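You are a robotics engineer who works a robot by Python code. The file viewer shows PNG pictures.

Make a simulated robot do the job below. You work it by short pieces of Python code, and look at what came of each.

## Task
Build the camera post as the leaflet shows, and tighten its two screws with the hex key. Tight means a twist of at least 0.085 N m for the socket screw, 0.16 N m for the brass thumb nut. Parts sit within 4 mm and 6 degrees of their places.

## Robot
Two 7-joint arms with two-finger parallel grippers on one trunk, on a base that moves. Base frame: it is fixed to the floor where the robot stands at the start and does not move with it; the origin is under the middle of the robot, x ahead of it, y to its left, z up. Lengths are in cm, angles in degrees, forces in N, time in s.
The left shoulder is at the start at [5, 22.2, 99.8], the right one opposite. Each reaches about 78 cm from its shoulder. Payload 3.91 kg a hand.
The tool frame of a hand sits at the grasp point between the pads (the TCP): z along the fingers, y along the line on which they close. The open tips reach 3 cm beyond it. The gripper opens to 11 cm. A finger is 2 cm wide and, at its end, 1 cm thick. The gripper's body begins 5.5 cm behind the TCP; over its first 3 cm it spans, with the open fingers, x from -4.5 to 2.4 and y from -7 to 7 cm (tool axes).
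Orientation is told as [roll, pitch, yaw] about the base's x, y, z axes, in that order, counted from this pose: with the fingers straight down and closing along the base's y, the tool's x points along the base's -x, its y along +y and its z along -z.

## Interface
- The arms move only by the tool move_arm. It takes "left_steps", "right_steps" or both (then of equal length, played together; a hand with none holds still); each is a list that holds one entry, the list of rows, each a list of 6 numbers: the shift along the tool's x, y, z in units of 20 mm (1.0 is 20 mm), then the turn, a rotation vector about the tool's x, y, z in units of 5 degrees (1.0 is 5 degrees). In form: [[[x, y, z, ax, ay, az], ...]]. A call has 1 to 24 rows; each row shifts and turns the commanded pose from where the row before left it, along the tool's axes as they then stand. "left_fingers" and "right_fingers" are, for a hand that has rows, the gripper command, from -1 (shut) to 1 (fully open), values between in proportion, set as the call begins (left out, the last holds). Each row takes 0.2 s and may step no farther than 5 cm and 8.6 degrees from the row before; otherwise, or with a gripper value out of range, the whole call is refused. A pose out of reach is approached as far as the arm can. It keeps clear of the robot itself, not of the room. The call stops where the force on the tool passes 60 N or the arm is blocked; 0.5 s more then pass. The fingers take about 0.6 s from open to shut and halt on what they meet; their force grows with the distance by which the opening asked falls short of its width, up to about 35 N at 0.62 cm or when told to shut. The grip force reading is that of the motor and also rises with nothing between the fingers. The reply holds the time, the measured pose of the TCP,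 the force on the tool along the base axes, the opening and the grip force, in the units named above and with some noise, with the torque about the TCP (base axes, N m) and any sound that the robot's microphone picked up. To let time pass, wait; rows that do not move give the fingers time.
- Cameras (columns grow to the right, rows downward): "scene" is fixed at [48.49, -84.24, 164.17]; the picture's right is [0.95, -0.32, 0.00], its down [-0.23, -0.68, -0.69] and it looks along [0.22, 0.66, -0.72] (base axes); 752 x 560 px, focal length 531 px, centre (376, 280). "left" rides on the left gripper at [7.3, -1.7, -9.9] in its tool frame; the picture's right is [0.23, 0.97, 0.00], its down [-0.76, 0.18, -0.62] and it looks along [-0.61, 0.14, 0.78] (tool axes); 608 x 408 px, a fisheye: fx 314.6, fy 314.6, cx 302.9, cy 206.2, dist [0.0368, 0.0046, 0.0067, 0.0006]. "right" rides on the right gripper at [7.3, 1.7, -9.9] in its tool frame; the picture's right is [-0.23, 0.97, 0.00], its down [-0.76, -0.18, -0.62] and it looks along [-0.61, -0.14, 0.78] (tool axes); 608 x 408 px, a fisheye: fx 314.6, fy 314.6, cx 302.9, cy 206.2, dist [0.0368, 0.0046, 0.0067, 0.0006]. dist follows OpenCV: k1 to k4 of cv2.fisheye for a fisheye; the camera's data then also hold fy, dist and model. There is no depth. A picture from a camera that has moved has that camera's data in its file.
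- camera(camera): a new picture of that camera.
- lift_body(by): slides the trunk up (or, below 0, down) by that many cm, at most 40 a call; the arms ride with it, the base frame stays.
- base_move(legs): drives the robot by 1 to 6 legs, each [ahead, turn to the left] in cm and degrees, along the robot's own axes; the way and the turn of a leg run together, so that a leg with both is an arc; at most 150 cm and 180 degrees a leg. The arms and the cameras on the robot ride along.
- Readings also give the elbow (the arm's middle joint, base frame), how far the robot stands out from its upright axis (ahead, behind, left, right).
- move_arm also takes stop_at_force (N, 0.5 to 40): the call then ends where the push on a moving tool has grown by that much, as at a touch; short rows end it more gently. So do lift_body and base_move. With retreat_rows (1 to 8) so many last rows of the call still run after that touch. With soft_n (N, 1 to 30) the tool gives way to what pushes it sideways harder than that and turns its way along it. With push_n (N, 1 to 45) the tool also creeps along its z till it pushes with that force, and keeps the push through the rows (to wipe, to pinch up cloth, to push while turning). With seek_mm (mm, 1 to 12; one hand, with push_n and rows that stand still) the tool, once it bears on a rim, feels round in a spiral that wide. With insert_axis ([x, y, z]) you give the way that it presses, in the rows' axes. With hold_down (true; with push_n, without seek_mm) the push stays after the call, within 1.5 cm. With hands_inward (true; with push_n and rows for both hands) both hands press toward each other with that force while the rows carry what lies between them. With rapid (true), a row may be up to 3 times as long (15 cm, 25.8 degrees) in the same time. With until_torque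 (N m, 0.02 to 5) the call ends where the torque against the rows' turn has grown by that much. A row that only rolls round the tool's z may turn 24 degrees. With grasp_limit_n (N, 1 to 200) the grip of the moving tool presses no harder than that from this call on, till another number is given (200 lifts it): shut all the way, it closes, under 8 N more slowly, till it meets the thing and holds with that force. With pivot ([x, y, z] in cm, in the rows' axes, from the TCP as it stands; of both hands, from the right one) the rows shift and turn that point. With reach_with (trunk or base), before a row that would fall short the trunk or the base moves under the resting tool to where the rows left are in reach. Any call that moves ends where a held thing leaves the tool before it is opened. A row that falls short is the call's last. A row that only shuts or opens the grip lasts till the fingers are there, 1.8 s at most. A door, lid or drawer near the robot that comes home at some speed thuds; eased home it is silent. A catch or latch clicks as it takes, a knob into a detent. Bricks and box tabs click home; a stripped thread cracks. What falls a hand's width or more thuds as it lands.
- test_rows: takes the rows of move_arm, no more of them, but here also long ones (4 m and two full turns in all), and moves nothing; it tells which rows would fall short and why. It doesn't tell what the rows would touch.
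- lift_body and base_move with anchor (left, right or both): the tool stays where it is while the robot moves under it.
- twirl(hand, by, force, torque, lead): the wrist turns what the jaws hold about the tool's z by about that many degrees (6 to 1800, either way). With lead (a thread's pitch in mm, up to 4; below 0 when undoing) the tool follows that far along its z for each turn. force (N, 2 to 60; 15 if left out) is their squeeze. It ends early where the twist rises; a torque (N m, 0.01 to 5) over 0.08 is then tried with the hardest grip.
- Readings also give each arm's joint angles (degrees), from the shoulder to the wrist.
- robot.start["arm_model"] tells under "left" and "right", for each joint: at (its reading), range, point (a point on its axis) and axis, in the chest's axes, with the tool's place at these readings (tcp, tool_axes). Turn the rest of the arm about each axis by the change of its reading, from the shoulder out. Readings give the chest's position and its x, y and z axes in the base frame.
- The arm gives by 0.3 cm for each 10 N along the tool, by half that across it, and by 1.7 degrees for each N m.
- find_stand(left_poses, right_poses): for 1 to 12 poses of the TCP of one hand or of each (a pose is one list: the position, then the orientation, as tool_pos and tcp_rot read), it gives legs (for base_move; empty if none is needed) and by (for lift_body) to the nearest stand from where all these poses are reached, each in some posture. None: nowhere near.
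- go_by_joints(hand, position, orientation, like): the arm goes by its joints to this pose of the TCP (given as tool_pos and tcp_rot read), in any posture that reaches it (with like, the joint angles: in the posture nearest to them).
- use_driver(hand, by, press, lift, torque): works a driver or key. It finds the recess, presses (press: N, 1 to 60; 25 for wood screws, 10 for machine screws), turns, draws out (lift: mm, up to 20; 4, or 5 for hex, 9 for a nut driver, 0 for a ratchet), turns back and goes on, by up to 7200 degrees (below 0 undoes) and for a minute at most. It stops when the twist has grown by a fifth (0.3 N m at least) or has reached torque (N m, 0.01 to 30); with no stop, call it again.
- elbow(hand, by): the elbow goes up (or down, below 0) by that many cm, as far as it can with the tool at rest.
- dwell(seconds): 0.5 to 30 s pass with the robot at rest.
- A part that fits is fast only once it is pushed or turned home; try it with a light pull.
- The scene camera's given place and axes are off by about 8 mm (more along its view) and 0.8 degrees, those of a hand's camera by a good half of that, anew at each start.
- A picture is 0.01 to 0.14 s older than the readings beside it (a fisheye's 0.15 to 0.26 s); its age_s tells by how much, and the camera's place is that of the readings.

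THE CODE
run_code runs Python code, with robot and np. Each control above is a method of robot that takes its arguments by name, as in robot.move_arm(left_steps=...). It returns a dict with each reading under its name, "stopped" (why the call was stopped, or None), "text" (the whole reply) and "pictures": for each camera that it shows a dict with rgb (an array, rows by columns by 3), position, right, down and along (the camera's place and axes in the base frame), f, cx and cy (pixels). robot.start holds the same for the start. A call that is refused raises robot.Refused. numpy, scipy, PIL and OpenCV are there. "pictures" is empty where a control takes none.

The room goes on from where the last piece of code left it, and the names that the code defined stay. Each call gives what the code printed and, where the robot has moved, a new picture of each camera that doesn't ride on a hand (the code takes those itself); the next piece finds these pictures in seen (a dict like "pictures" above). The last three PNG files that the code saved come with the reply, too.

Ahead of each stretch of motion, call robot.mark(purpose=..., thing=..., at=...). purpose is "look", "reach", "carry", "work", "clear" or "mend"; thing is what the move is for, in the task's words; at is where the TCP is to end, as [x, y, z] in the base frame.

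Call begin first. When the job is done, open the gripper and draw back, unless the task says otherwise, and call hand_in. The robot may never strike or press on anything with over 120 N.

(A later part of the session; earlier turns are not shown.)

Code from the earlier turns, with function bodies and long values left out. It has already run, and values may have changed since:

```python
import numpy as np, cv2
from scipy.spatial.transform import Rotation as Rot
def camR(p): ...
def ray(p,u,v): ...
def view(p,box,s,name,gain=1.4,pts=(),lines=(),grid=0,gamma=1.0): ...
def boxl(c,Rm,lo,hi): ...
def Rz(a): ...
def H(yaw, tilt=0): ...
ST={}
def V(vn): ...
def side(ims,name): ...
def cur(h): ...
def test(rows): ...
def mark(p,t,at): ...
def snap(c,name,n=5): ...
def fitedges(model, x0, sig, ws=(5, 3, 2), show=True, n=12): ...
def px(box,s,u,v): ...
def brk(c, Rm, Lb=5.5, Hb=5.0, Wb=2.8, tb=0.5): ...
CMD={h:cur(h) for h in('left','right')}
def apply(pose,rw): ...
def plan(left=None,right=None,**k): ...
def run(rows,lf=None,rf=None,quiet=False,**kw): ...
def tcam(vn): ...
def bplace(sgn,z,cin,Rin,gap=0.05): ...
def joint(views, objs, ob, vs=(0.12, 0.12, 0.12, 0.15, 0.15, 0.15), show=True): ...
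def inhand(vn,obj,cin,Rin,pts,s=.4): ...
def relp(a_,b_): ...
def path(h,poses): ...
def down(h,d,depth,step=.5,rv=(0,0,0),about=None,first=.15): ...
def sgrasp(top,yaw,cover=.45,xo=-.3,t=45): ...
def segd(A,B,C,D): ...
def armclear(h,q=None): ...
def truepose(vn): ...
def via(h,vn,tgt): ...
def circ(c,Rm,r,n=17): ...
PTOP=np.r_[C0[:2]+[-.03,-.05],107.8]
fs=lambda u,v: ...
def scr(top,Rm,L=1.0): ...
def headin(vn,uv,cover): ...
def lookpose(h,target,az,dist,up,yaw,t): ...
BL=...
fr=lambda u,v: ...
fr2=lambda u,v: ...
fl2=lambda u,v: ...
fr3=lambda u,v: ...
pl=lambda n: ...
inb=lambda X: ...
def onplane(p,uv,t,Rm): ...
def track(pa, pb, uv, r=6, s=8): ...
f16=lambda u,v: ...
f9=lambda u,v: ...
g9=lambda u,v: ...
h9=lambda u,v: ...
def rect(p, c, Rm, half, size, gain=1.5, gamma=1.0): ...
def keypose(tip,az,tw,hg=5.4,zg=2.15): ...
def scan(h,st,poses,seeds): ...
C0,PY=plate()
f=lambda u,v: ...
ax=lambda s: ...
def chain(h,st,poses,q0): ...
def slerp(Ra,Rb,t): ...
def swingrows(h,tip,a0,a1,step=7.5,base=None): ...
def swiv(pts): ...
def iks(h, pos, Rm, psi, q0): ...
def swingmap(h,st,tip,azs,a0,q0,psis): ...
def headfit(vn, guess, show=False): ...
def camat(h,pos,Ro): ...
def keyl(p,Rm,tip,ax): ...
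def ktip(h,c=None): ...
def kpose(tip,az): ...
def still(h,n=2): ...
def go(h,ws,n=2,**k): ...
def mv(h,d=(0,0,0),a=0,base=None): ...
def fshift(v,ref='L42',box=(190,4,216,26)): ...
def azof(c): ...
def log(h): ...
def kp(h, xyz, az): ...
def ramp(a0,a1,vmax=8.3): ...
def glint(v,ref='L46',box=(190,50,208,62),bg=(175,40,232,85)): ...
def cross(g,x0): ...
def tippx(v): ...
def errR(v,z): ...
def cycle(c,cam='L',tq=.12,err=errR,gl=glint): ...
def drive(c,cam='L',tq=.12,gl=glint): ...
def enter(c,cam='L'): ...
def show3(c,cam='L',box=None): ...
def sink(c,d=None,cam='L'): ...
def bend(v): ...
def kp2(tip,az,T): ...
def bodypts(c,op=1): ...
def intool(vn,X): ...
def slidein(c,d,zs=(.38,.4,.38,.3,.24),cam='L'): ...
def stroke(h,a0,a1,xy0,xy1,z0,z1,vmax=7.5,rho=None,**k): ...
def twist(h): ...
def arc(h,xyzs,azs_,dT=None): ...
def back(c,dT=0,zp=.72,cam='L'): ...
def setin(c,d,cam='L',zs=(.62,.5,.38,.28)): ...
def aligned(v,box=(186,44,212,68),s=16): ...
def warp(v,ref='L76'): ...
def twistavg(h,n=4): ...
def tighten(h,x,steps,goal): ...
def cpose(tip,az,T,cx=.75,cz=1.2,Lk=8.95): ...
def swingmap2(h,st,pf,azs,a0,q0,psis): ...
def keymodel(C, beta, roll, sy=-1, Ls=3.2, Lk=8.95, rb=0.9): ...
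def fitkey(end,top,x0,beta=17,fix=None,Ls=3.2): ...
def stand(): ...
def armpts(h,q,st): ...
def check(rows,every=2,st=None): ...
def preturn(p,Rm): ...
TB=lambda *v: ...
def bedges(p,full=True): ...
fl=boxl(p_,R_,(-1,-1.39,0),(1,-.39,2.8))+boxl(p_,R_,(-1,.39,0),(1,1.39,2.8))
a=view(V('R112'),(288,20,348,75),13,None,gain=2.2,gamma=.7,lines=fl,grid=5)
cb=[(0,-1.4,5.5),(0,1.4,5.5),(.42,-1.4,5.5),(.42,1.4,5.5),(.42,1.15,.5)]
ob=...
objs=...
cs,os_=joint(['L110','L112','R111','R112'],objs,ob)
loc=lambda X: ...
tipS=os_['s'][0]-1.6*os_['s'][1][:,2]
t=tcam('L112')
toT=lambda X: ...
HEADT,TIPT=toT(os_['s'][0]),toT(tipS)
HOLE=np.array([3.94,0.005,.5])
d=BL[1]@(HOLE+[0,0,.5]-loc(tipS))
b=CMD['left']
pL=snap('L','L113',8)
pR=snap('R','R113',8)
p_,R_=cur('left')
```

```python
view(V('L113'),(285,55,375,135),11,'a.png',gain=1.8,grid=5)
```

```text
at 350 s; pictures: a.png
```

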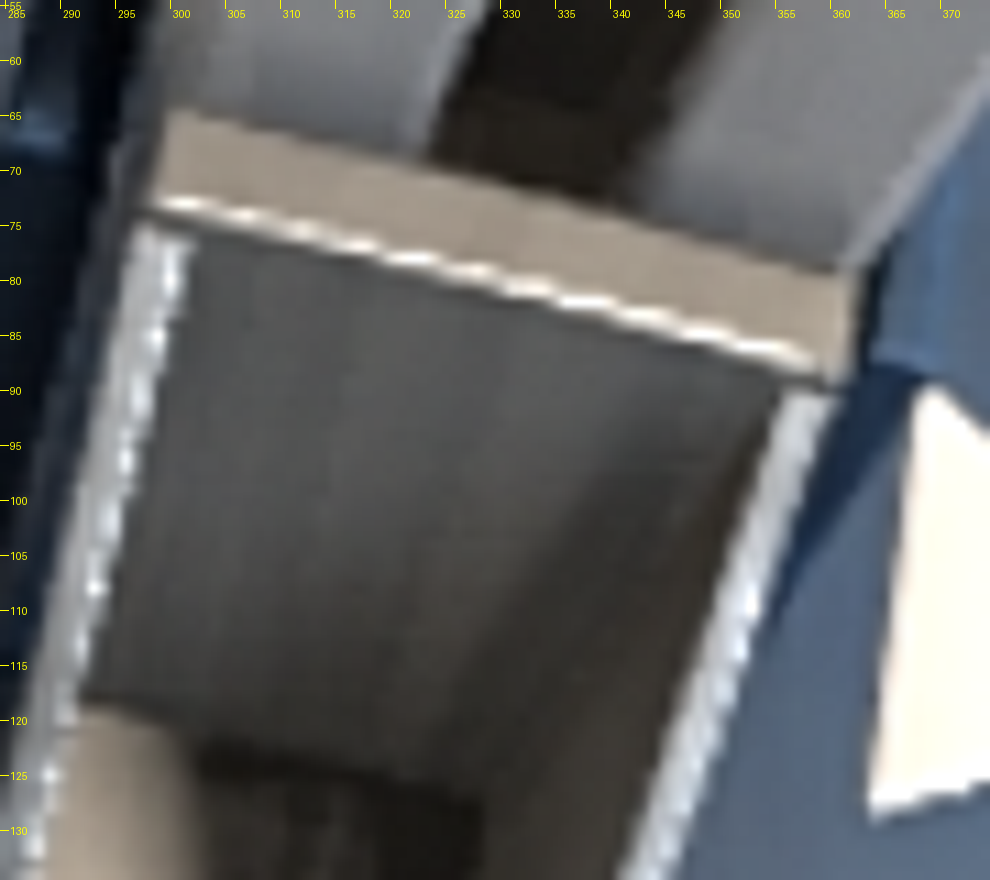

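```python
PB=lambda x,y:tuple(px((285,55,375,135),11,x,y))
ob2=[o for o in ob if o[1]!='s']+[('L113','b',X,uv,.5) for X,uv in zip(cb,[PB(172,106),PB(858,274),PB(152,206),PB(842,386),PB(486,800)])]
ob2+=[('R113','b',X,uv,.6) for X,uv in[((.42,-1.4,5.5),(302.6,66.3)),((0,-1.4,5.5),(297,71.5)),((5.5,-1.4,.5),(351.9,66))]]
ob2+=[('L113','s',(0,0,0),(302,175.9),.4),('R113','s',(0,0,-.6),(325.4,58.3),.7),('R113','s',(0,0,-1.25),(326.5,64.3),.7)]
ob2=[(o[0],o[1],(.42,1.18,.5) if tuple(o[2])==(.42,1.15,.5) else o[2],o[3],o[4]) for o in ob2]
p_,R_=cur('left');objs['s']=(p_+R_@HEADT,os_['s'][1],[.5,.5,.5,.01,.01,.01]);Rscr=os_['s'][1]
cs2,os2=joint(['L110','L112','L113','R111','R112','R113'],objs,ob2)
loc2=lambda X:os2['b'][1].T@(X-os2['b'][0])
tip2=os2['s'][0]-1.6*os2['s'][1][:,2]
fromT=lambda c,X:c['position']+camR(c)@(camR(t).T@(X-t['position']))
print('hole',loc2(os2['h'][0]).round(3),'tip (two views)',loc2(tip2).round(3),'tip (left view only)',loc2(fromT(cs2['L113'],TIPT)).round(3),'earlier',loc2(fromT(cs2['L112'],TIPT)).round(3))
```

```text
L110 [ 0.15 -0.06 -0.04  0.04  0.06  0.05]
L112 [-0.09 -0.09  0.1   0.11 -0.04  0.02]
L113 [-0.02 -0.07  0.09  0.07  0.05 -0.04]
R111 [-0.04  0.03  0.02 -0.03 -0.03 -0.  ]
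R112 [ 0.04 -0.02  0.    0.02  0.01 -0.02]
R113 [ 0.    0.04  0.02  0.    0.02 -0.01]
b [ 0.    0.01  0.    0.18 -0.07 -0.2 ]
h [-0.01 -0.06  0.    0.   -0.   -0.  ]
s [ 0.02 -0.19  0.02 -0.    0.   -0.  ]
res [('L112', 'b', [0.1, -2.4]), ('L113', 'b', [-0.4, 3.0]), ('R113', 'b', [-1.5, 0.9])] rms 0.79
sd rel [0.03 0.03 0.03]
hole [3.93 0.02 0.48] tip (two views) [ 4.05 -0.07  0.95] tip (left view only) [ 4.04 -0.05  0.91] earlier [ 3.66 -0.06  3.02]
at 350 s; pictures: none, as the robot has not moved
```

```python
def trackb(v,ref='L113',cref=None):
    # camera pose relative to the bracket from edges, as a change from the reference picture
    def E(p): return [(p,TB(0,-1.2,5.5),TB(0,1.2,5.5)),(p,TB(.44,-1.1,5.5),TB(.44,1.1,5.5)),(p,TB(.7,1.19,5.2),TB(3.0,1.19,2.95)),(p,TB(.7,-1.4,5.2),TB(2.6,-1.4,3.35)),(p,TB(.42,-1.0,.5),TB(.42,-.6,.5))]
    out=[]
    for n in(ref,v):
        p0=dict(cs2['L113']);p0['f32']=V(n)['f32'];p0['rgb']=V(n)['rgb'];p0['position']=p0['position']+V(n)['position']-V(ref)['position']
        def model(x):
            p=dict(p0);p['position']=p0['position']+x;return E(p)
        x=fitedges(model,np.zeros(3),np.array([.3,.3,.3]),ws=(3,2,1.5),show=False);out.append(p0['position']+x)
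    return BL[1].T@(out[1]-out[0])
TIP113=np.array([4.045,-.06,.93])
b=CMD['left'];d=BL[1]@np.array([-.09,.09,-.3])
r=go('left',[(b[0]+d*[.7,.7,.4],b[1]),(b[0]+d*[1,1,.8],b[1]),(b[0]+d,b[1])],n=2)
pL=snap('L','L114',8);pR=snap('R','R114',8)
print('tip',TIP113+trackb('L114'),'check 112',TIP113+trackb('L112'))
side([view(V(v),(285,55,375,200),6,None,gain=1.8,grid=10) for v in('L113','L114')],'a.png')
side([view(V(v),(295,40,355,80),12,None,gain=2.2,gamma=.7,grid=5) for v in('R113','R114')],'b.png')
```

```text
t 351.1 None tip [73.71 14.47 85.09] cmd [73.45 14.48 85.12] F [-0.54, 0.34, -0.83] T [-0.02, 0.0, -0.03] op 0.78 elb [46.33, 30.51, 98.06] q [90.7, 24.3, -76.6, 67.4, -50.4, 92.5, -74.3]
tip [ 3.91 -0.01  0.76] check 112 [ 3.67 -0.04  2.98]
at 351 s; pictures: scene, a.png, b.png
```

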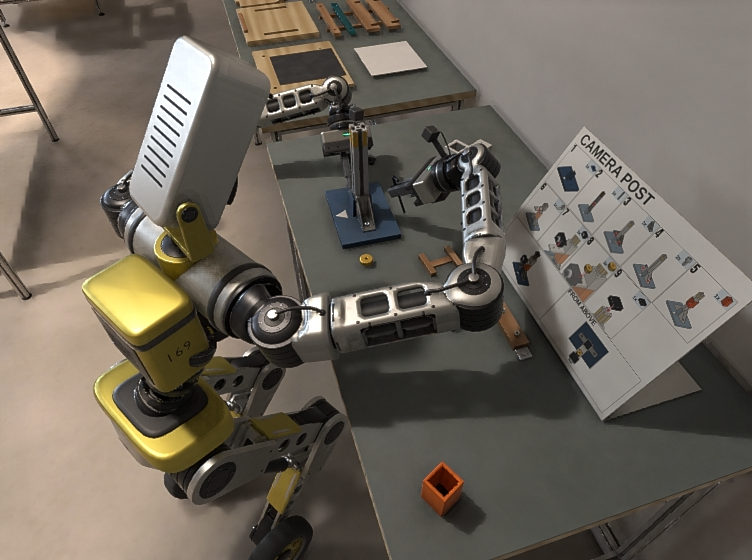

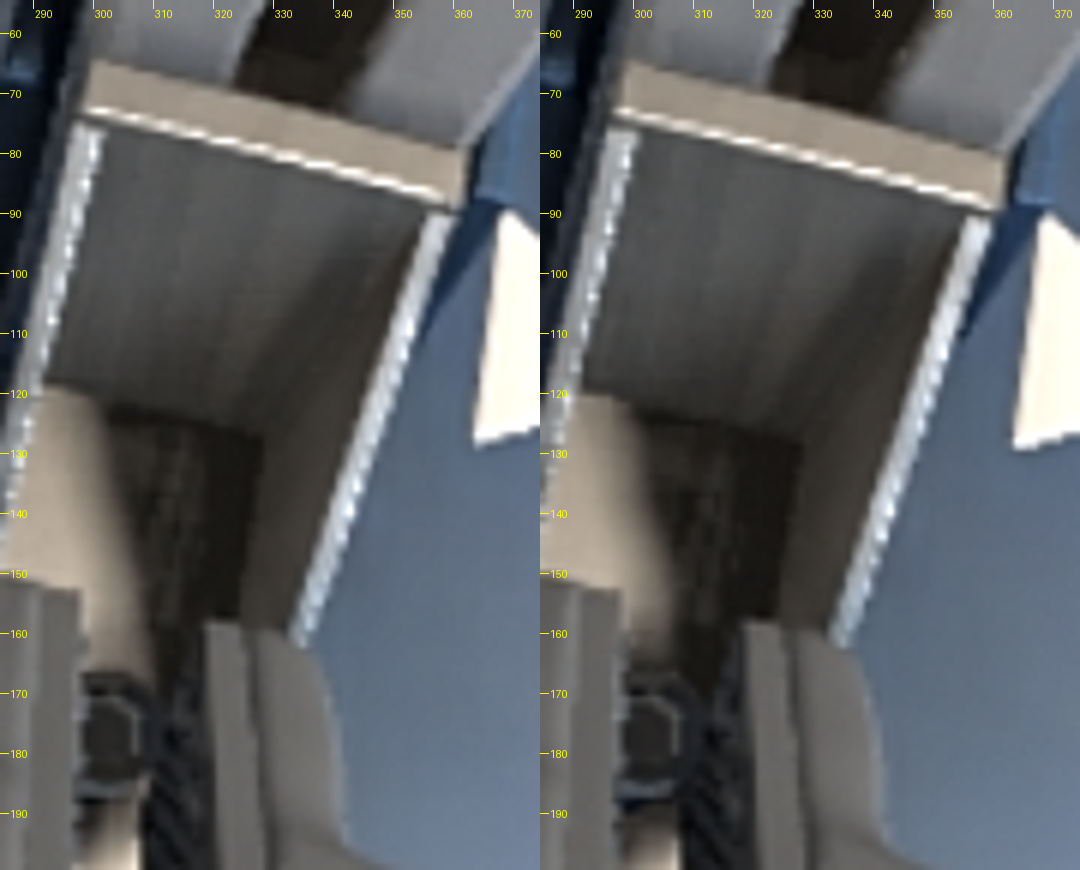

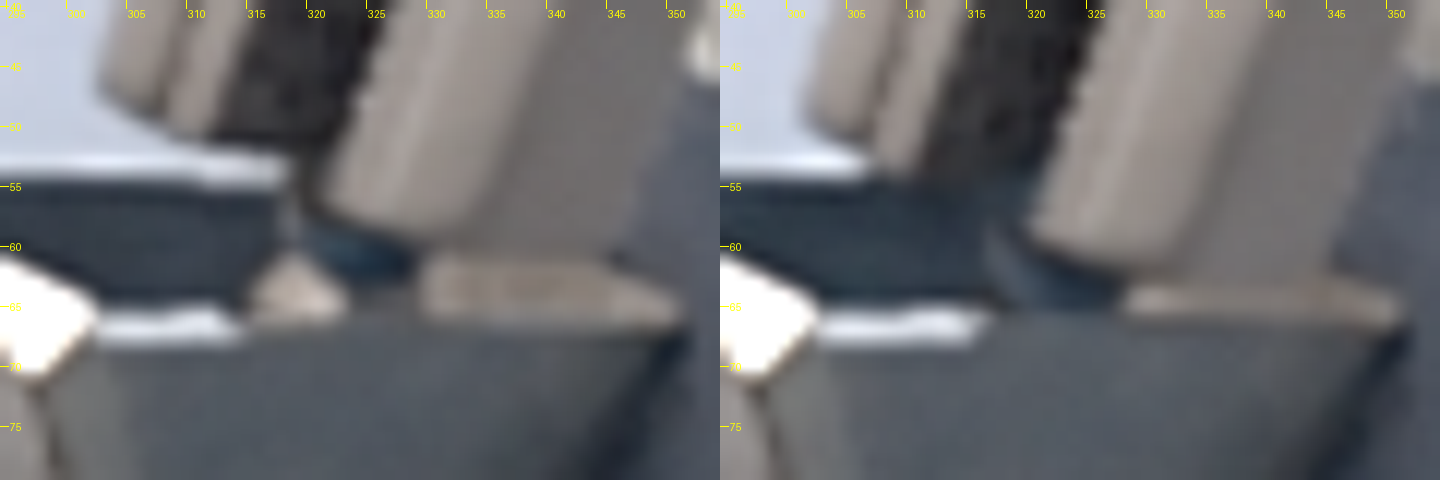

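```python
b=CMD['left'];d=BL[1]@np.array([.02,.02,-.35])
r=go('left',[(b[0]+d*[1,1,.35],b[1]),(b[0]+d*[1,1,.7],b[1]),(b[0]+d,b[1])],n=3)
pL=snap('L','L115',8);pR=snap('R','R115',8)
print('tip',TIP113+trackb('L115'))
side([view(V(v),(285,150,330,200),14,None,gain=2.5,gamma=.8,grid=5) for v in('L114','L115')],'a.png')
side([view(V(v),(295,40,355,80),12,None,gain=2.2,gamma=.7,grid=5) for v in('R114','R115')],'b.png')
```

```text
t 352.4 None tip [73.57 14.55 84.75] cmd [73.43 14.5  84.77] F [0.13, 0.04, 0.4] T [0.0, 0.0, -0.04] op 0.78 elb [46.27, 30.4, 98.18] q [90.3, 24.6, -76.7, 67.5, -50.6, 92.3, -74.7]
tip [4.02 0.04 0.38]
at 352 s; pictures: scene, a.png, b.png
```

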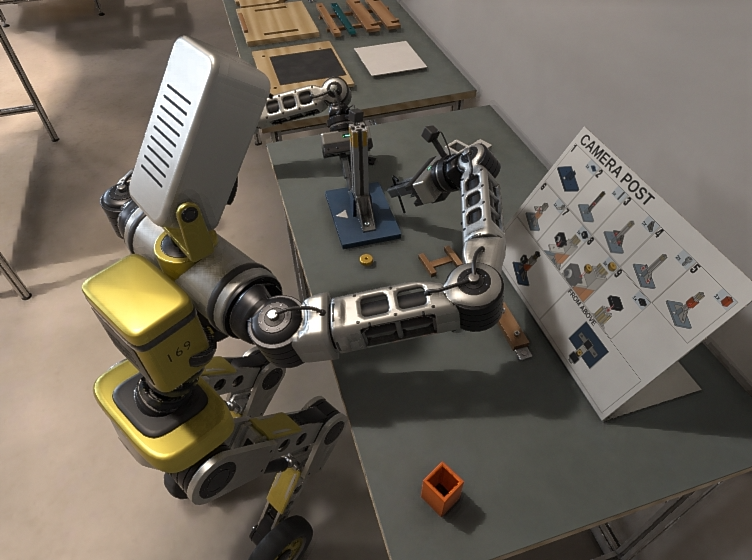

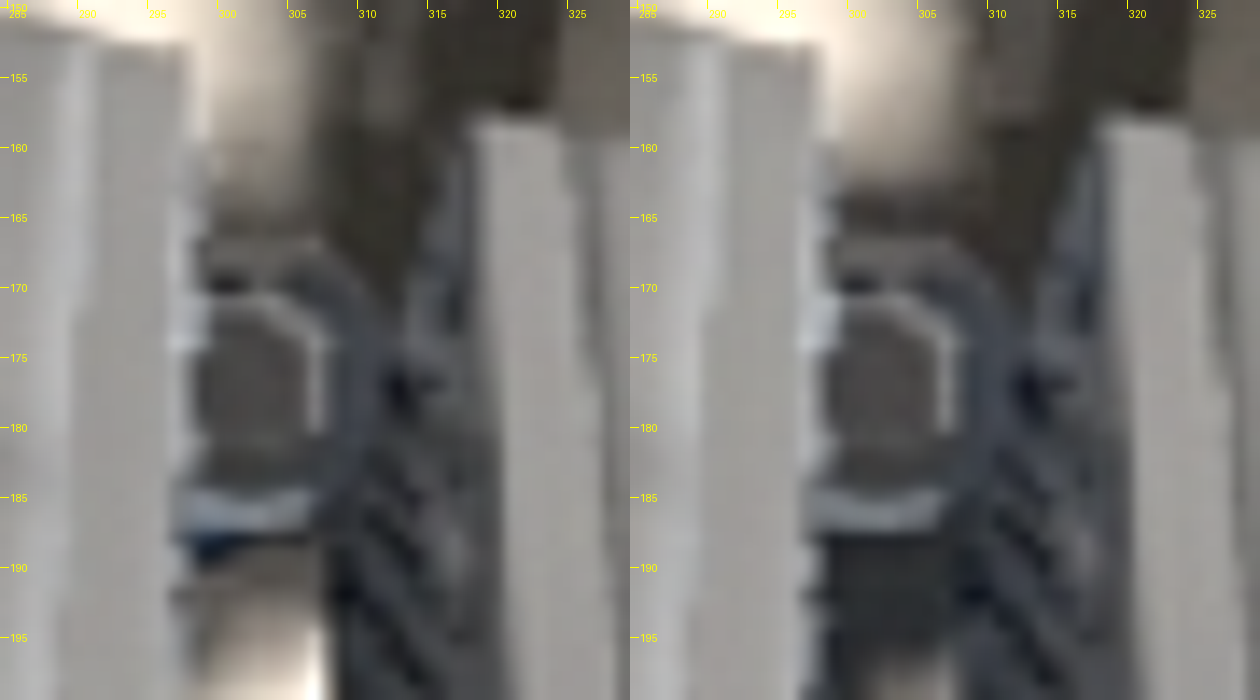

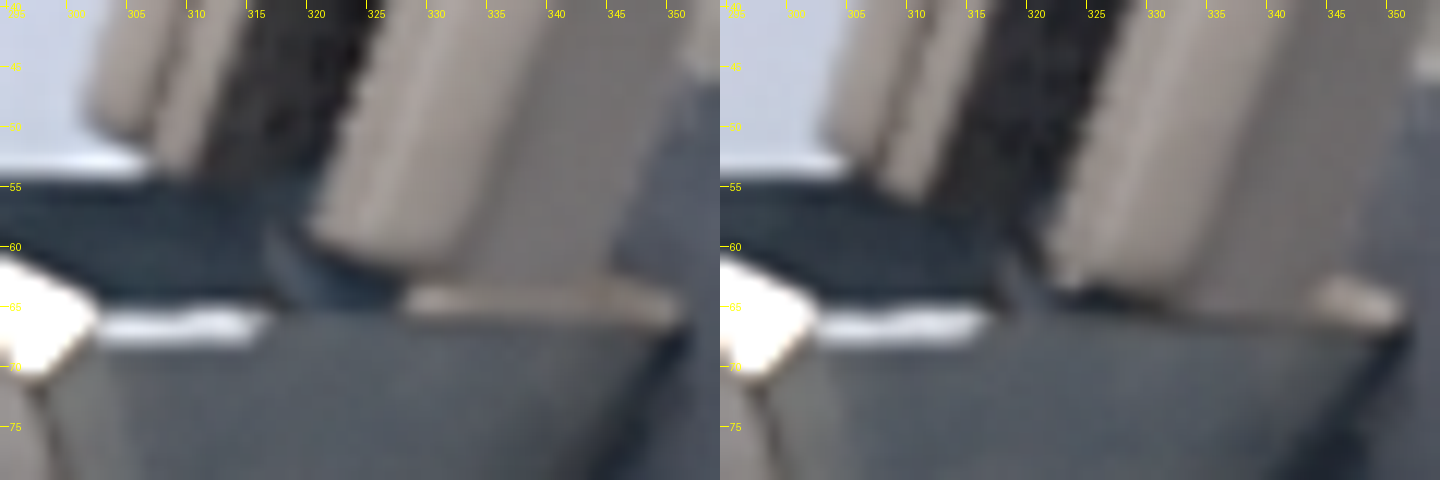

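```python
b=CMD['left'];d=BL[1]@np.array([-.06,-.01,-.06])
r=go('left',[(b[0]+d,b[1])],n=3)
pL=snap('L','L116',8)
tp=TIP113+trackb('L116');print('tip',tp)
side([view(V(v),(285,150,330,200),14,None,gain=2.5,gamma=.8,grid=5) for v in('L115','L116')],'a.png')
```

```text
t 353.3 None tip [73.58 14.47 84.76] cmd [73.44 14.44 84.71] F [0.6, 0.75, 2.54] T [0.0, 0.01, 0.02] op 0.78 elb [46.14, 31.02, 98.01] q [90.2, 24.6, -76.6, 67.8, -50.5, 92.2, -74.6]
tip [4.01 0.06 0.41]
at 353 s; pictures: scene, a.png
```

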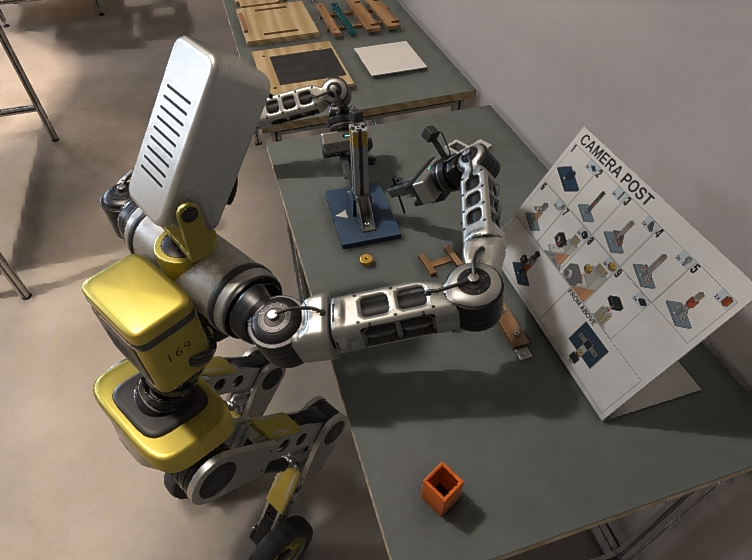

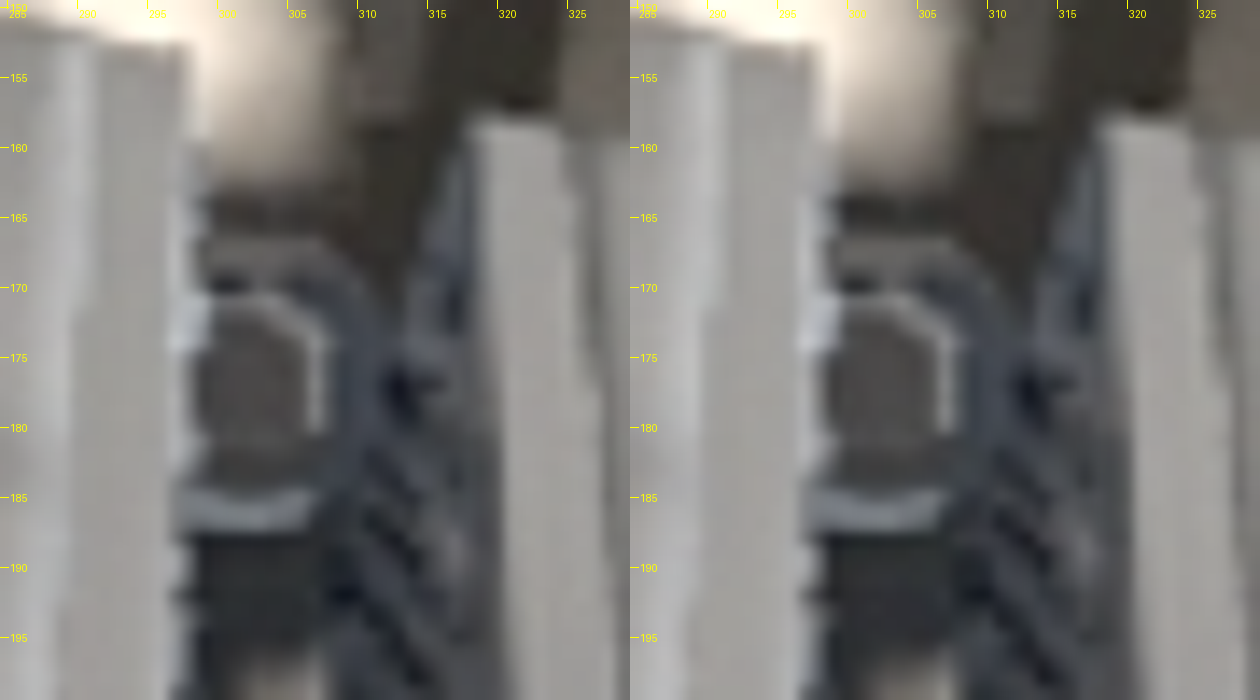

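```python
b=CMD['left'];mark('clear','second socket screw',b[0]+[0,1.5,3])
r=go('left',[(b[0]+[0,0,.03],b[1])],n=3,lf=1.4)
pL=snap('L','L117',8);pR=snap('R','R117',8)
p=dict(cs2['L113']);p['f32']=pL['f32'];p['position']=p['position']+BL[1]@trackb('L117')
side([view(V('L116'),(280,150,330,205),13,None,gain=2.5,gamma=.8,grid=5),view(p,(280,150,330,205),13,None,gain=2.5,gamma=.8,grid=5,lines=circ(TB(3.95,0,1.55),np.eye(3),.5))],'a.png')
side([view(V(v),(295,40,355,80),12,None,gain=2.2,gamma=.7,grid=5) for v in('R115','R117')],'b.png')
```

```text
t 354.5 None tip [73.61 14.59 84.84] cmd [73.44 14.44 84.74] F [0.14, 0.29, 0.07] T [0.04, 0.01, -0.02] op 1.39 elb [46.19, 30.46, 98.2] q [90.4, 24.5, -76.8, 67.8, -50.9, 92.1, -74.5]
at 355 s; pictures: scene, a.png, b.png
```

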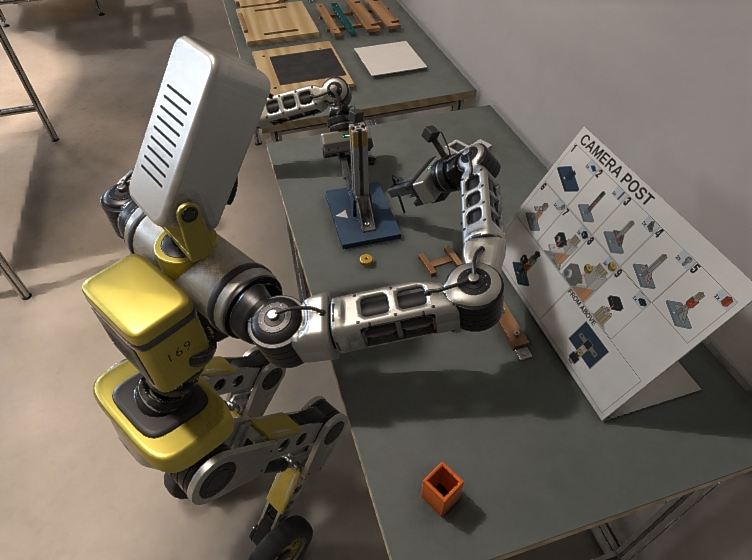

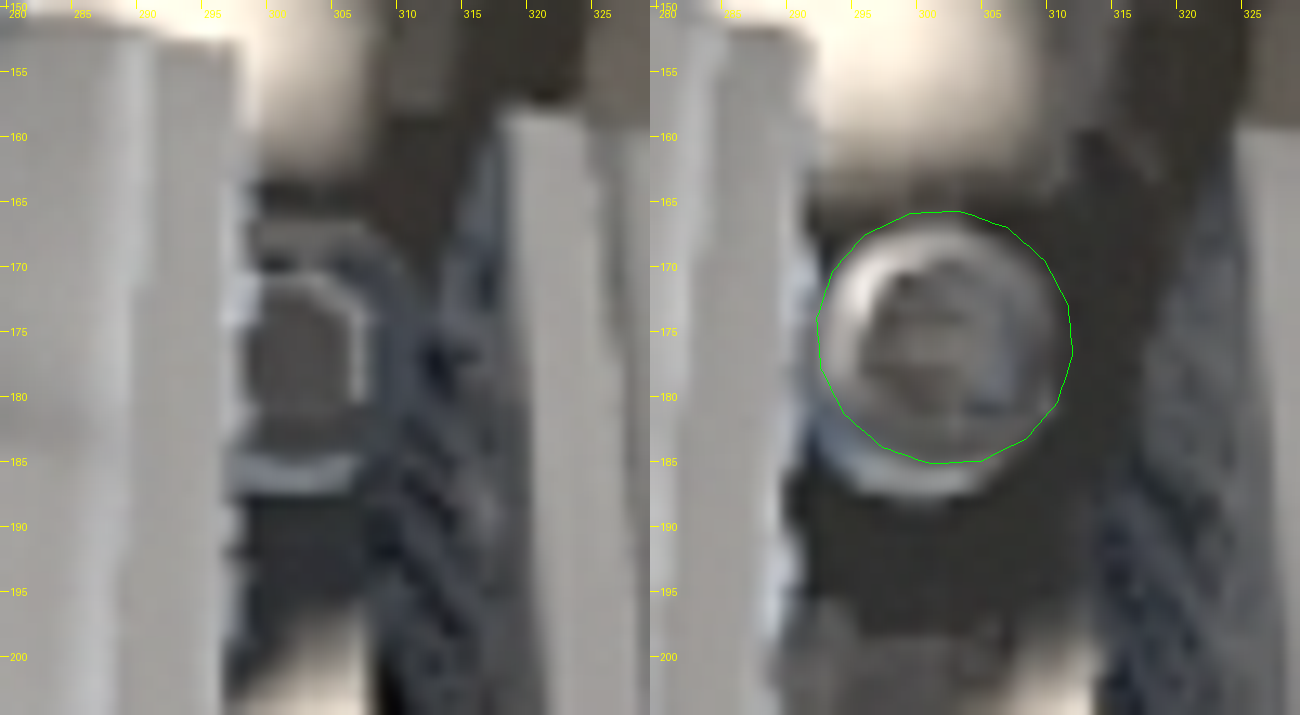

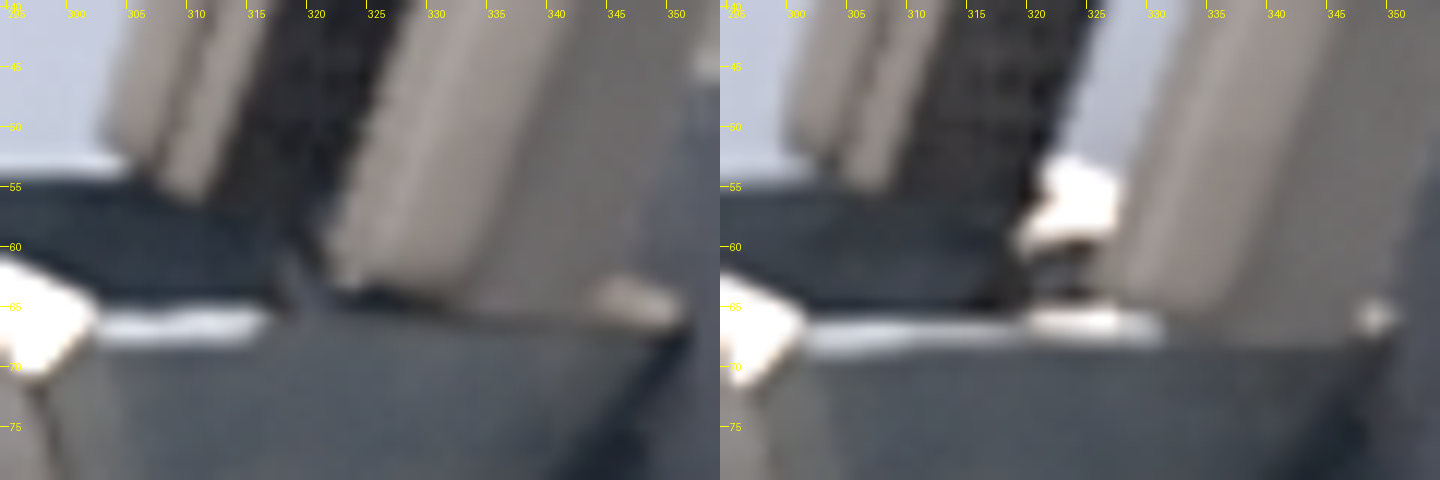

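```python
st=stand()
def ppose(tip,az,T=70,hg=1.5,zg=1.6):
    Rm=H(az,-T);return np.array(tip,float)+[0,0,hg]-zg*Rm[:,2],Rm
for K in([74,10,111.5],[70,14,110],[76,16,108],[66,8,110]):
    print(K)
    o=chain('right',st,[kp2(K,a,73) for a in(-60,-70,-80,-90,-100)],ST['right_joint angles'])
    for a,x in zip((-60,-70,-80,-90,-100),o):
        S,e=armpts('right',x[0],st);print('  R',a,np.round(x[0]),'err %.1f margin %.0f post %.1f'%(x[1],x[3],min(segd(s[0],s[1],C0,PTOP)-s[2]-2 for s in S)))
    A=(80,95,120,150,170,185);o=chain('left',st,[ppose(K,a) for a in A],ST['left_joint angles'])
    for a,x in zip(A,o):
        S,e=armpts('left',x[0],st);print('  L',a,np.round(x[0]),'err %.1f margin %.0f post %.1f'%(x[1],x[3],min(segd(s[0],s[1],C0,PTOP)-s[2]-2 for s in S)))
```

```text
[74, 10, 111.5]
  R -60 [109.  30. -69.  74. -37.  63. -37.] err 0.0 margin 52 post 6.5
  R -70 [108.  33. -65.  84. -51.  56. -21.] err 0.0 margin 56 post 6.5
  R -80 [108.  34. -64.  91. -66.  52.  -4.] err 0.0 margin 53 post 6.4
  R -90 [110.  35. -65.  98. -81.  51.  14.] err 0.0 margin 46 post 6.4
  R -100 [114.  35. -68. 102. -95.  54.  32.] err 0.0 margin 42 post 6.4
  L 80 [111.   1. -76.  13. -19. 115. -74.] err 3.0 margin 0 post 3.5
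  L 95 [108.  20. -75.  50. -21.  93. -62.] err 0.0 margin 22 post 2.8
  L 120 [105.  36. -69.  80. -39.  64. -38.] err 0.0 margin 51 post 2.8
  L 150 [109.  42. -69. 104. -79.  49.  12.] err 0.0 margin 40 post 2.9
  L 170 [ 115.   39.  -72.  112. -105.   59.   47.] err 0.0 margin 32 post 3.0
  L 185 [ 124.   34.  -79.  114. -114.   70.   67.] err 0.0 margin 30 post 3.1
[70, 14, 110]
  R -60 [109.  25. -70.  78. -41.  55. -33.] err 0.0 margin 48 post 4.6
  R -70 [107.  27. -67.  87. -58.  49. -14.] err 0.0 margin 50 post 4.4
  R -80 [109.  29. -67.  94. -75.  47.   5.] err 0.0 margin 50 post 4.5
  R -90 [112.  29. -69. 100. -90.  48.  25.] err 0.0 margin 44 post 4.6
  R -100 [ 116.   28.  -71.  104. -103.   53.   43.] err 0.0 margin 40 post 4.6
  L 80 [109.  18. -81.  39. -13. 114. -73.] err 0.0 margin 1 post 5.6
  L 95 [107.  31. -77.  60. -18.  93. -63.] err 0.0 margin 22 post 5.6
  L 120 [104.  45. -69.  86. -35.  67. -41.] err 0.0 margin 48 post 5.6
  L 150 [106.  53. -66. 110. -72.  50.   6.] err 0.0 margin 34 post 5.6
  L 170 [ 111.   51.  -68.  119. -101.   59.   42.] err 0.0 margin 25 post 5.7
  L 185 [ 120.   45.  -75.  122. -112.   71.   63.] err 0.0 margin 22 post 5.8
[76, 16, 108]
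  R -60 [106.  20. -72.  63. -37.  62. -45.] err 0.0 margin 43 post 3.2
  R -70 [104.  24. -68.  74. -52.  53. -29.] err 0.0 margin 47 post 2.7
  R -80 [105.  27. -68.  83. -68.  47. -10.] err 0.0 margin 50 post 2.7
  R -90 [107.  28. -71.  90. -85.  44.  11.] err 0.0 margin 51 post 2.8
  R -100 [ 111.   28.  -74.   95. -101.   46.   32.] err 0.0 margin 49 post 2.5
  L 80 [108.   0. -70.   2. -29. 115. -82.] err 6.1 margin 0 post 6.8
  L 95 [107.  15. -80.  29. -21. 106. -73.] err 0.0 margin 9 post 6.9
  L 120 [102.  36. -72.  71. -35.  70. -50.] err 0.0 margin 45 post 7.0
  L 150 [103.  47. -71.  98. -72.  47.  -3.] err 0.0 margin 46 post 7.2
  L 170 [ 107.   45.  -73.  110. -105.   52.   37.] err 0.0 margin 34 post 5.2
  L 185 [ 115.   41.  -79.  113. -119.   64.   60.] err 0.0 margin 31 post 3.0
[66, 8, 110]
  R -60 [109.  36. -68.  96. -42.  51. -23.] err 0.0 margin 48 post 5.0
  R -70 [108.  37. -64. 104. -60.  48.  -4.] err 0.0 margin 40 post 5.3
  R -80 [109.  38. -62. 109. -76.  48.  16.] err 0.0 margin 35 post 5.8
  R -90 [113.  37. -63. 114. -91.  52.  35.] err 0.0 margin 30 post 6.4
  R -100 [ 117.   35.  -66.  117. -102.   59.   51.] err 0.0 margin 27 post 6.8
  L 80 [106.  28. -74.  68. -14.  96. -64.] err 0.0 margin 19 post 4.3
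  L 95 [104.  37. -70.  82. -21.  80. -54.] err 0.0 margin 35 post 4.2
  L 120 [103.  49. -65. 103. -40.  58. -29.] err 0.0 margin 41 post 4.1
  L 150 [109.  53. -64. 122. -80.  51.  24.] err 0.0 margin 22 post 4.0
  L 170 [ 117.   47.  -66.  129. -103.   65.   57.] err 0.0 margin 15 post 4.0
  L 185 [ 128.   40.  -74.  130. -109.   78.   76.] err 0.0 margin 14 post 4.0
at 355 s; pictures: none, as the robot has not moved
```

```python
K=np.array([70,12,111.5]);KT=np.array([-5.3,0,3.3]);ax1=np.array([np.cos(np.radians(17)),0,-np.sin(np.radians(17))])
Pp=ppose(K,95,70,1.5,1.6);back95=Rz(95)@[1,0,0]
p0=CMD['left'][0]
wl=[(p0+[0,1.5,2.5],H(86.5,-45)),([73,19,101],H(88,-53)),([71,20.5,110],H(93,-66)),(Pp[0]+5*back95,Pp[1]),(Pp[0]+2.8*back95,Pp[1])]
wr=[([81.5,-1,105],H(-60,-60)),([80,1,115.5],H(-85,-68)),kp2([75,7.5,112.3],-115,72),kp2(K,-135,73)]
rows=plan(left=wl,right=wr,vs=2.8,vr=7)
r=test(rows);check(rows,2)
cr=CMD['right']
for b_ in rows['right']:
    cr=apply(cr,[b_]);print(np.round(ktip('right',cr),1),end='')
```

```text
{'left': 16, 'right': 16} right hand would fall short: row 16 (row 16: the arm would meet the robot's body; short by 1.1 cm and 3.0 degrees; the last pose is in reach with the trunk moved by 5.0 cm; with reach_with the robot looks for a place from which the rows are in reach)
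0 l [73. 13. 92.] elb [ 46.  31. 101.] post 3 e0.0 | r [81. -1. 97.] elb [ 78. -38. 100.] post 4 e0.0 arms 10
2 l [73. 15. 95.] elb [ 46.  31. 103.] post 5 e0.0 | r [ 81.  -1. 103.] elb [ 78. -38. 101.] post 5 e0.0 arms 13
4 l [73. 18. 98.] elb [ 46.  30. 104.] post 7 e0.0 | r [ 81.  -1. 108.] elb [ 78. -39. 103.] post 5 e0.0 arms 16
6 l [ 73.  19. 101.] elb [ 46.  30. 105.] post 8 e0.0 | r [ 81.   0. 114.] elb [ 78. -39. 104.] post 5 e0.0 arms 17
8 l [ 72.  20. 105.] elb [ 46.  30. 106.] post 9 e0.0 | r [ 79.   2. 117.] elb [ 77. -38. 105.] post 6 e0.0 arms 16
10 l [ 71.  20. 109.] elb [ 45.  30. 107.] post 9 e0.0 | r [ 76.   4. 118.] elb [ 77. -36. 108.] post 6 e0.0 arms 13
12 l [ 70.  20. 112.] elb [ 44.  31. 107.] post 10 e0.0 | r [ 73.   7. 118.] elb [ 75. -33. 113.] post 7 e0.0 arms 8
14 l [ 69.  17. 114.] elb [ 43.  32. 107.] post 8 e0.0 | r [ 70.  10. 118.] elb [ 71. -28. 118.] post 7 e0.0 arms 2
15 l [ 70.  16. 114.] elb [ 43.  32. 107.] post 7 e0.0 | r [ 69.  11. 118.] elb [ 70. -27. 119.] post 8 e0.0 arms 1
{'left': array([109.,  30., -77.,  56., -18.,  96., -62.]), 'right': array([ 136.,   16.,  -84.,  104., -114.,   80.,   80.])}
[80.8 -1.  91. ][81.2 -1.  93.7][81.4 -0.9 96.5][81.4 -0.8 99.2][ 81.2  -0.4 102. ][ 80.9   0.3 104.8][ 80.5   1.1 107.5][ 79.9   2.1 109.4][ 79.2   3.  110.4][ 78.2   4.2 111.3][ 76.9   5.6 111.9][ 75.5   7.  112.3][ 74.    8.4 112.3][ 72.4   9.9 112.1][ 70.9  11.3 111.8][ 70.   12.  111.5]
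at 355 s; pictures: scene
```

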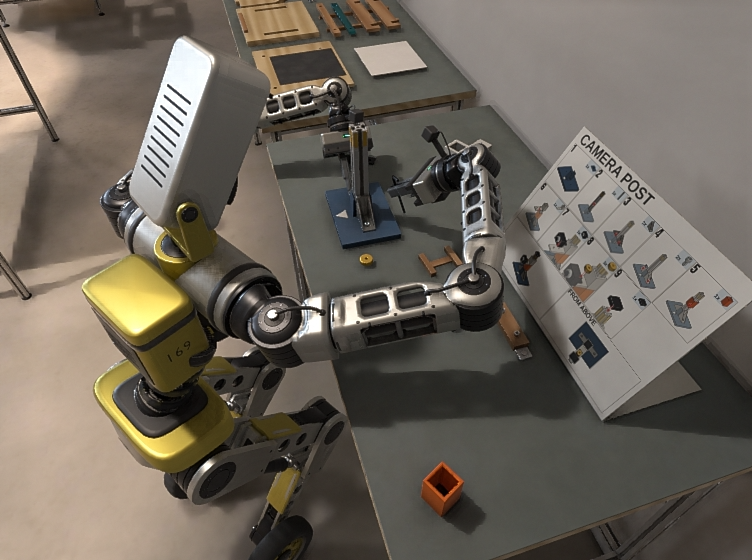

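```python
K=np.array([70,13,111.5]);Pp=ppose(K,128,70,1.5,1.6);bk=Rz(128)@[1,0,0]
wl=[(p0+[0,1.5,2.5],H(86.5,-45)),([72,19,101],H(96,-53)),([67.5,20.5,110],H(116,-66)),(Pp[0]+5*bk,Pp[1]),(Pp[0]+2.8*bk,Pp[1])]
wr=[([81.5,-1,105],H(-56,-60)),([80,1.5,115.8],H(-70,-68)),kp2([75,8.5,112.3],-86,72),kp2(K,-95,73)]
rows=plan(left=wl,right=wr,vs=2.8,vr=7)
r=test(rows);check(rows,4)
if 'every row' in r['text']:
    mark('carry','hex key, handover to the left hand',wr[-1][0]);r=run(rows,lf=2.0)
    pL=snap('L','L118',5);pR=snap('R','R118',5)
    p_,R_=cur('right');M=p_+keymodel([3.25,0,.7],17,51,Ls=3.3)@R_.T
    view(pL,(180,0,420,260),4,'a.png',grid=20,gain=1.6,lines=[M]+boxl(p_,R_,(-1,-1.22,0),(1,-.22,2.9)))
    view(tcam('R118'),(150,50,420,300),3.6,'b.png',grid=20,gain=1.6,lines=[keymodel([3.25,0,.7],17,51,Ls=3.3)])
```

```text
{'left': 15, 'right': 15} every row is in reach
0 l [73. 13. 92.] elb [ 46.  31. 101.] post 3 e0.0 | r [81. -1. 97.] elb [ 79. -38. 100.] post 4 e0.0 arms 10
4 l [73. 18. 99.] elb [ 44.  32. 104.] post 7 e0.0 | r [ 81.  -1. 107.] elb [ 78. -38. 103.] post 5 e0.0 arms 16
8 l [ 69.  20. 107.] elb [ 38.  35. 104.] post 10 e0.0 | r [ 79.   2. 117.] elb [ 78. -36. 105.] post 6 e0.0 arms 16
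12 l [ 66.  18. 113.] elb [ 33.  36. 103.] post 10 e0.0 | r [ 72.   9. 118.] elb [ 77. -32. 108.] post 7 e0.0 arms 5
14 l [ 67.  16. 114.] elb [ 34.  36. 103.] post 8 e0.0 | r [ 70.  11. 118.] elb [ 77. -30. 109.] post 6 e0.0 arms 1
{'left': array([102.,  50., -62.,  93., -44.,  64., -29.]), 'right': array([114.,  29., -67., 102., -95.,  52.,  33.])}
t 358.0 stopped: None
  left [67.44, 16.38, 113.45] [-0.4, 70.1, 127.8] F [0.2, -0.1, -0.2] T [0.01, 0.0, 0.02] op 1.97 gf 0.1 
    q [104.9, 50.3, -66.0, 92.5, -41.4, 62.9, -30.6] elb [33.73, 35.88, 103.19]
  right [69.86, 11.32, 117.53] [-0.1, 73.3, -95.2] F [0.0, -0.6, -0.9] T [0.01, 0.0, 0.02] op 0.46 gf 34.7 
    q [154.3, 28.1, -117.7, 101.9, -49.6, 17.6, 14.7] elb [66.79, -35.39, 121.18]
  err left [ 0.09 -0.01 -0.1 ] [ 0.   -0.17  0.18]
  err right [-0.   -0.08 -0.  ] [ 0.3  0.  -0.1]
at 358 s; pictures: scene, a.png, b.png
```

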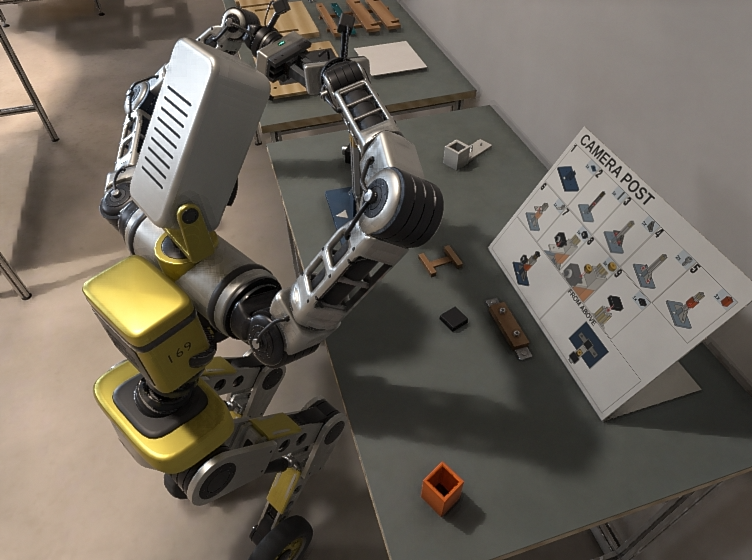

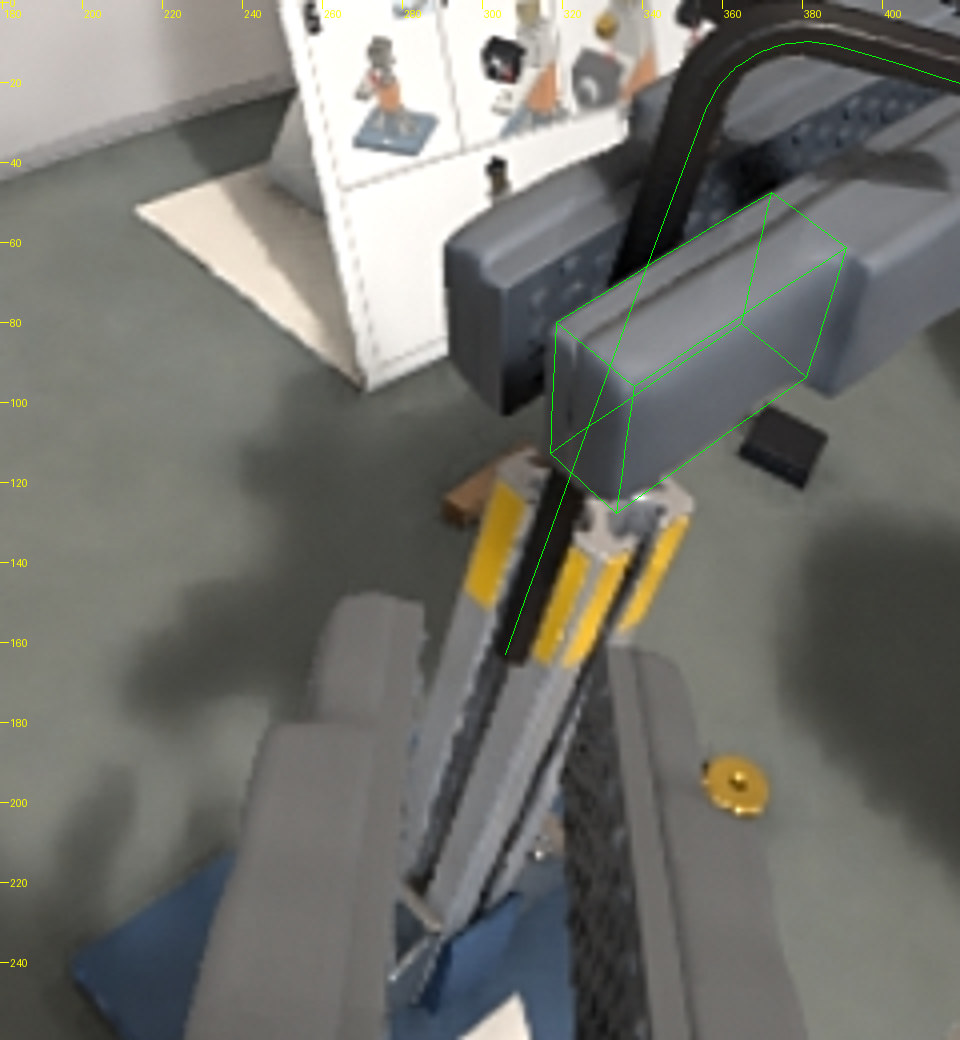

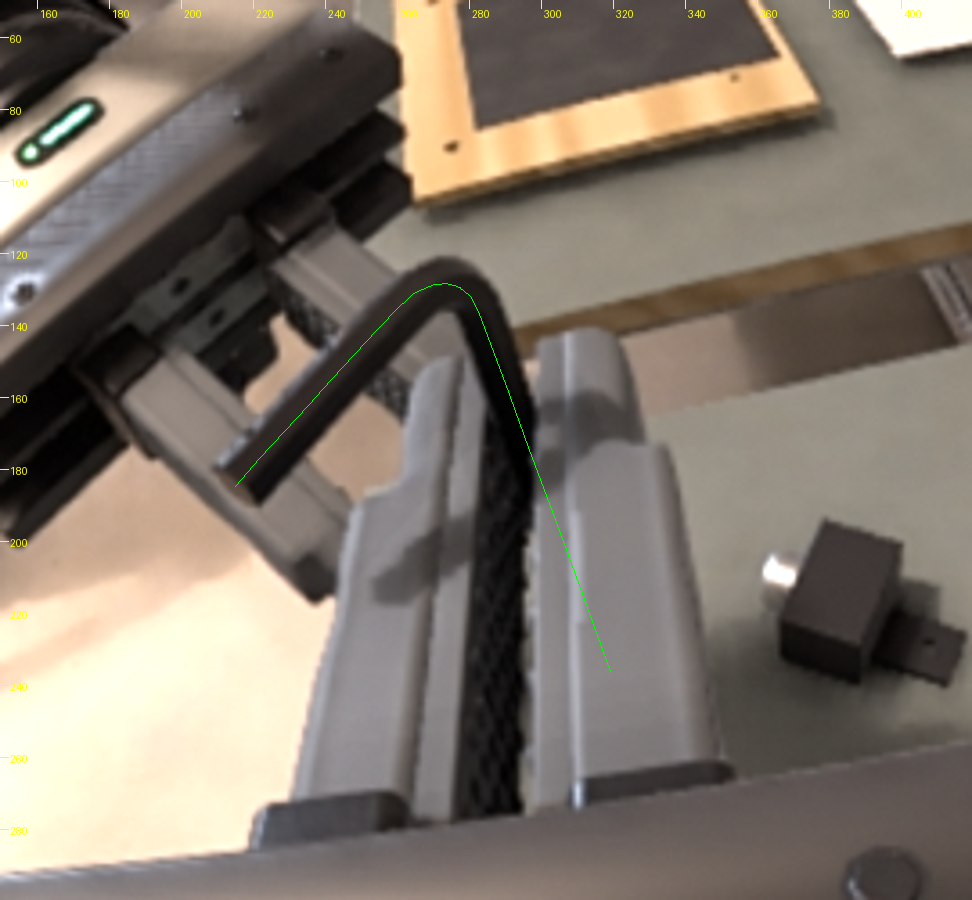

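```python
def online(vn,uv,A,ax):
    # point of the ray through uv nearest to the line A+t*ax
    o,d=ray(V(vn),*uv);t=np.linalg.lstsq(np.c_[d,-np.array(ax)],np.array(A)-o,rcond=None)[0];return o+t[0]*d
tipw=M[0];o,d=ray(V('L118'),307.6,162.5);tipw=o+d*np.dot(tipw-o,d)/np.dot(d,d)
top=online('L118',(345.2,50),M[0],M[1]-M[0]);axw=(top-tipw)/np.linalg.norm(top-tipw);print(tipw,axw)
tl=intool('L118',tipw);al=intool('L118',tipw+axw)-tl;gl_=tl+1.5*al;print(tl,al,gl_)
b=CMD['left'];rollfix=np.degrees(np.arctan2(al[1],al[0]));Rn=b[1]@Rot.from_rotvec([0,0,rollfix],degrees=True).as_matrix()
Lp=b[0]+b[1]@gl_-Rn@np.array([0,0,1.6]);print(Lp-Pp[0],rollfix)
rows=plan(left=[(b[0]+b[1]@[0,gl_[1],0]*.7+.3*(Lp-b[0]),Rn),(Lp,Rn)],vs=1.0,n=4);r=test(rows)
if 'every row' in r['text']:
    mark('reach','hex key',Lp);r=run(rows,lf=1.5)
    pL=snap('L','L119',5)
    tn=Rn.T@(b[0]+b[1]@tl-Lp);an_=Rn.T@b[1]@al;print(tn,an_)
    view(tcam('L119'),(230,20,420,260),4,'a.png',grid=20,gain=1.8,lines=[[tn,tn+8*an_]])
```

```text
[ 69.96  12.89 111.53] [0.02 0.01 1.  ]
[-0.35  0.32  4.51] [ 0.94 -0.02 -0.34] [1.06 0.28 4.01]
[-0.33 -0.04  0.17] -1.450867935236824
{'left': 4} every row is in reach
t 359.2 stopped: None
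  left [69.06, 14.29, 113.72] [3.1, 70.1, 131.4] F [-0.2, -0.7, -0.3] T [-0.02, -0.03, -0.03] op 1.48 gf 0.0 
    q [105.8, 47.0, -67.1, 92.5, -43.2, 60.2, -27.2] elb [34.83, 35.37, 103.79]
  err left [ 0.32  0.14 -0.  ] [ 0.09 -0.32 -0.01]
[-1.41  0.    2.11] [ 0.94 -0.   -0.34]
at 359 s; pictures: scene, a.png
```

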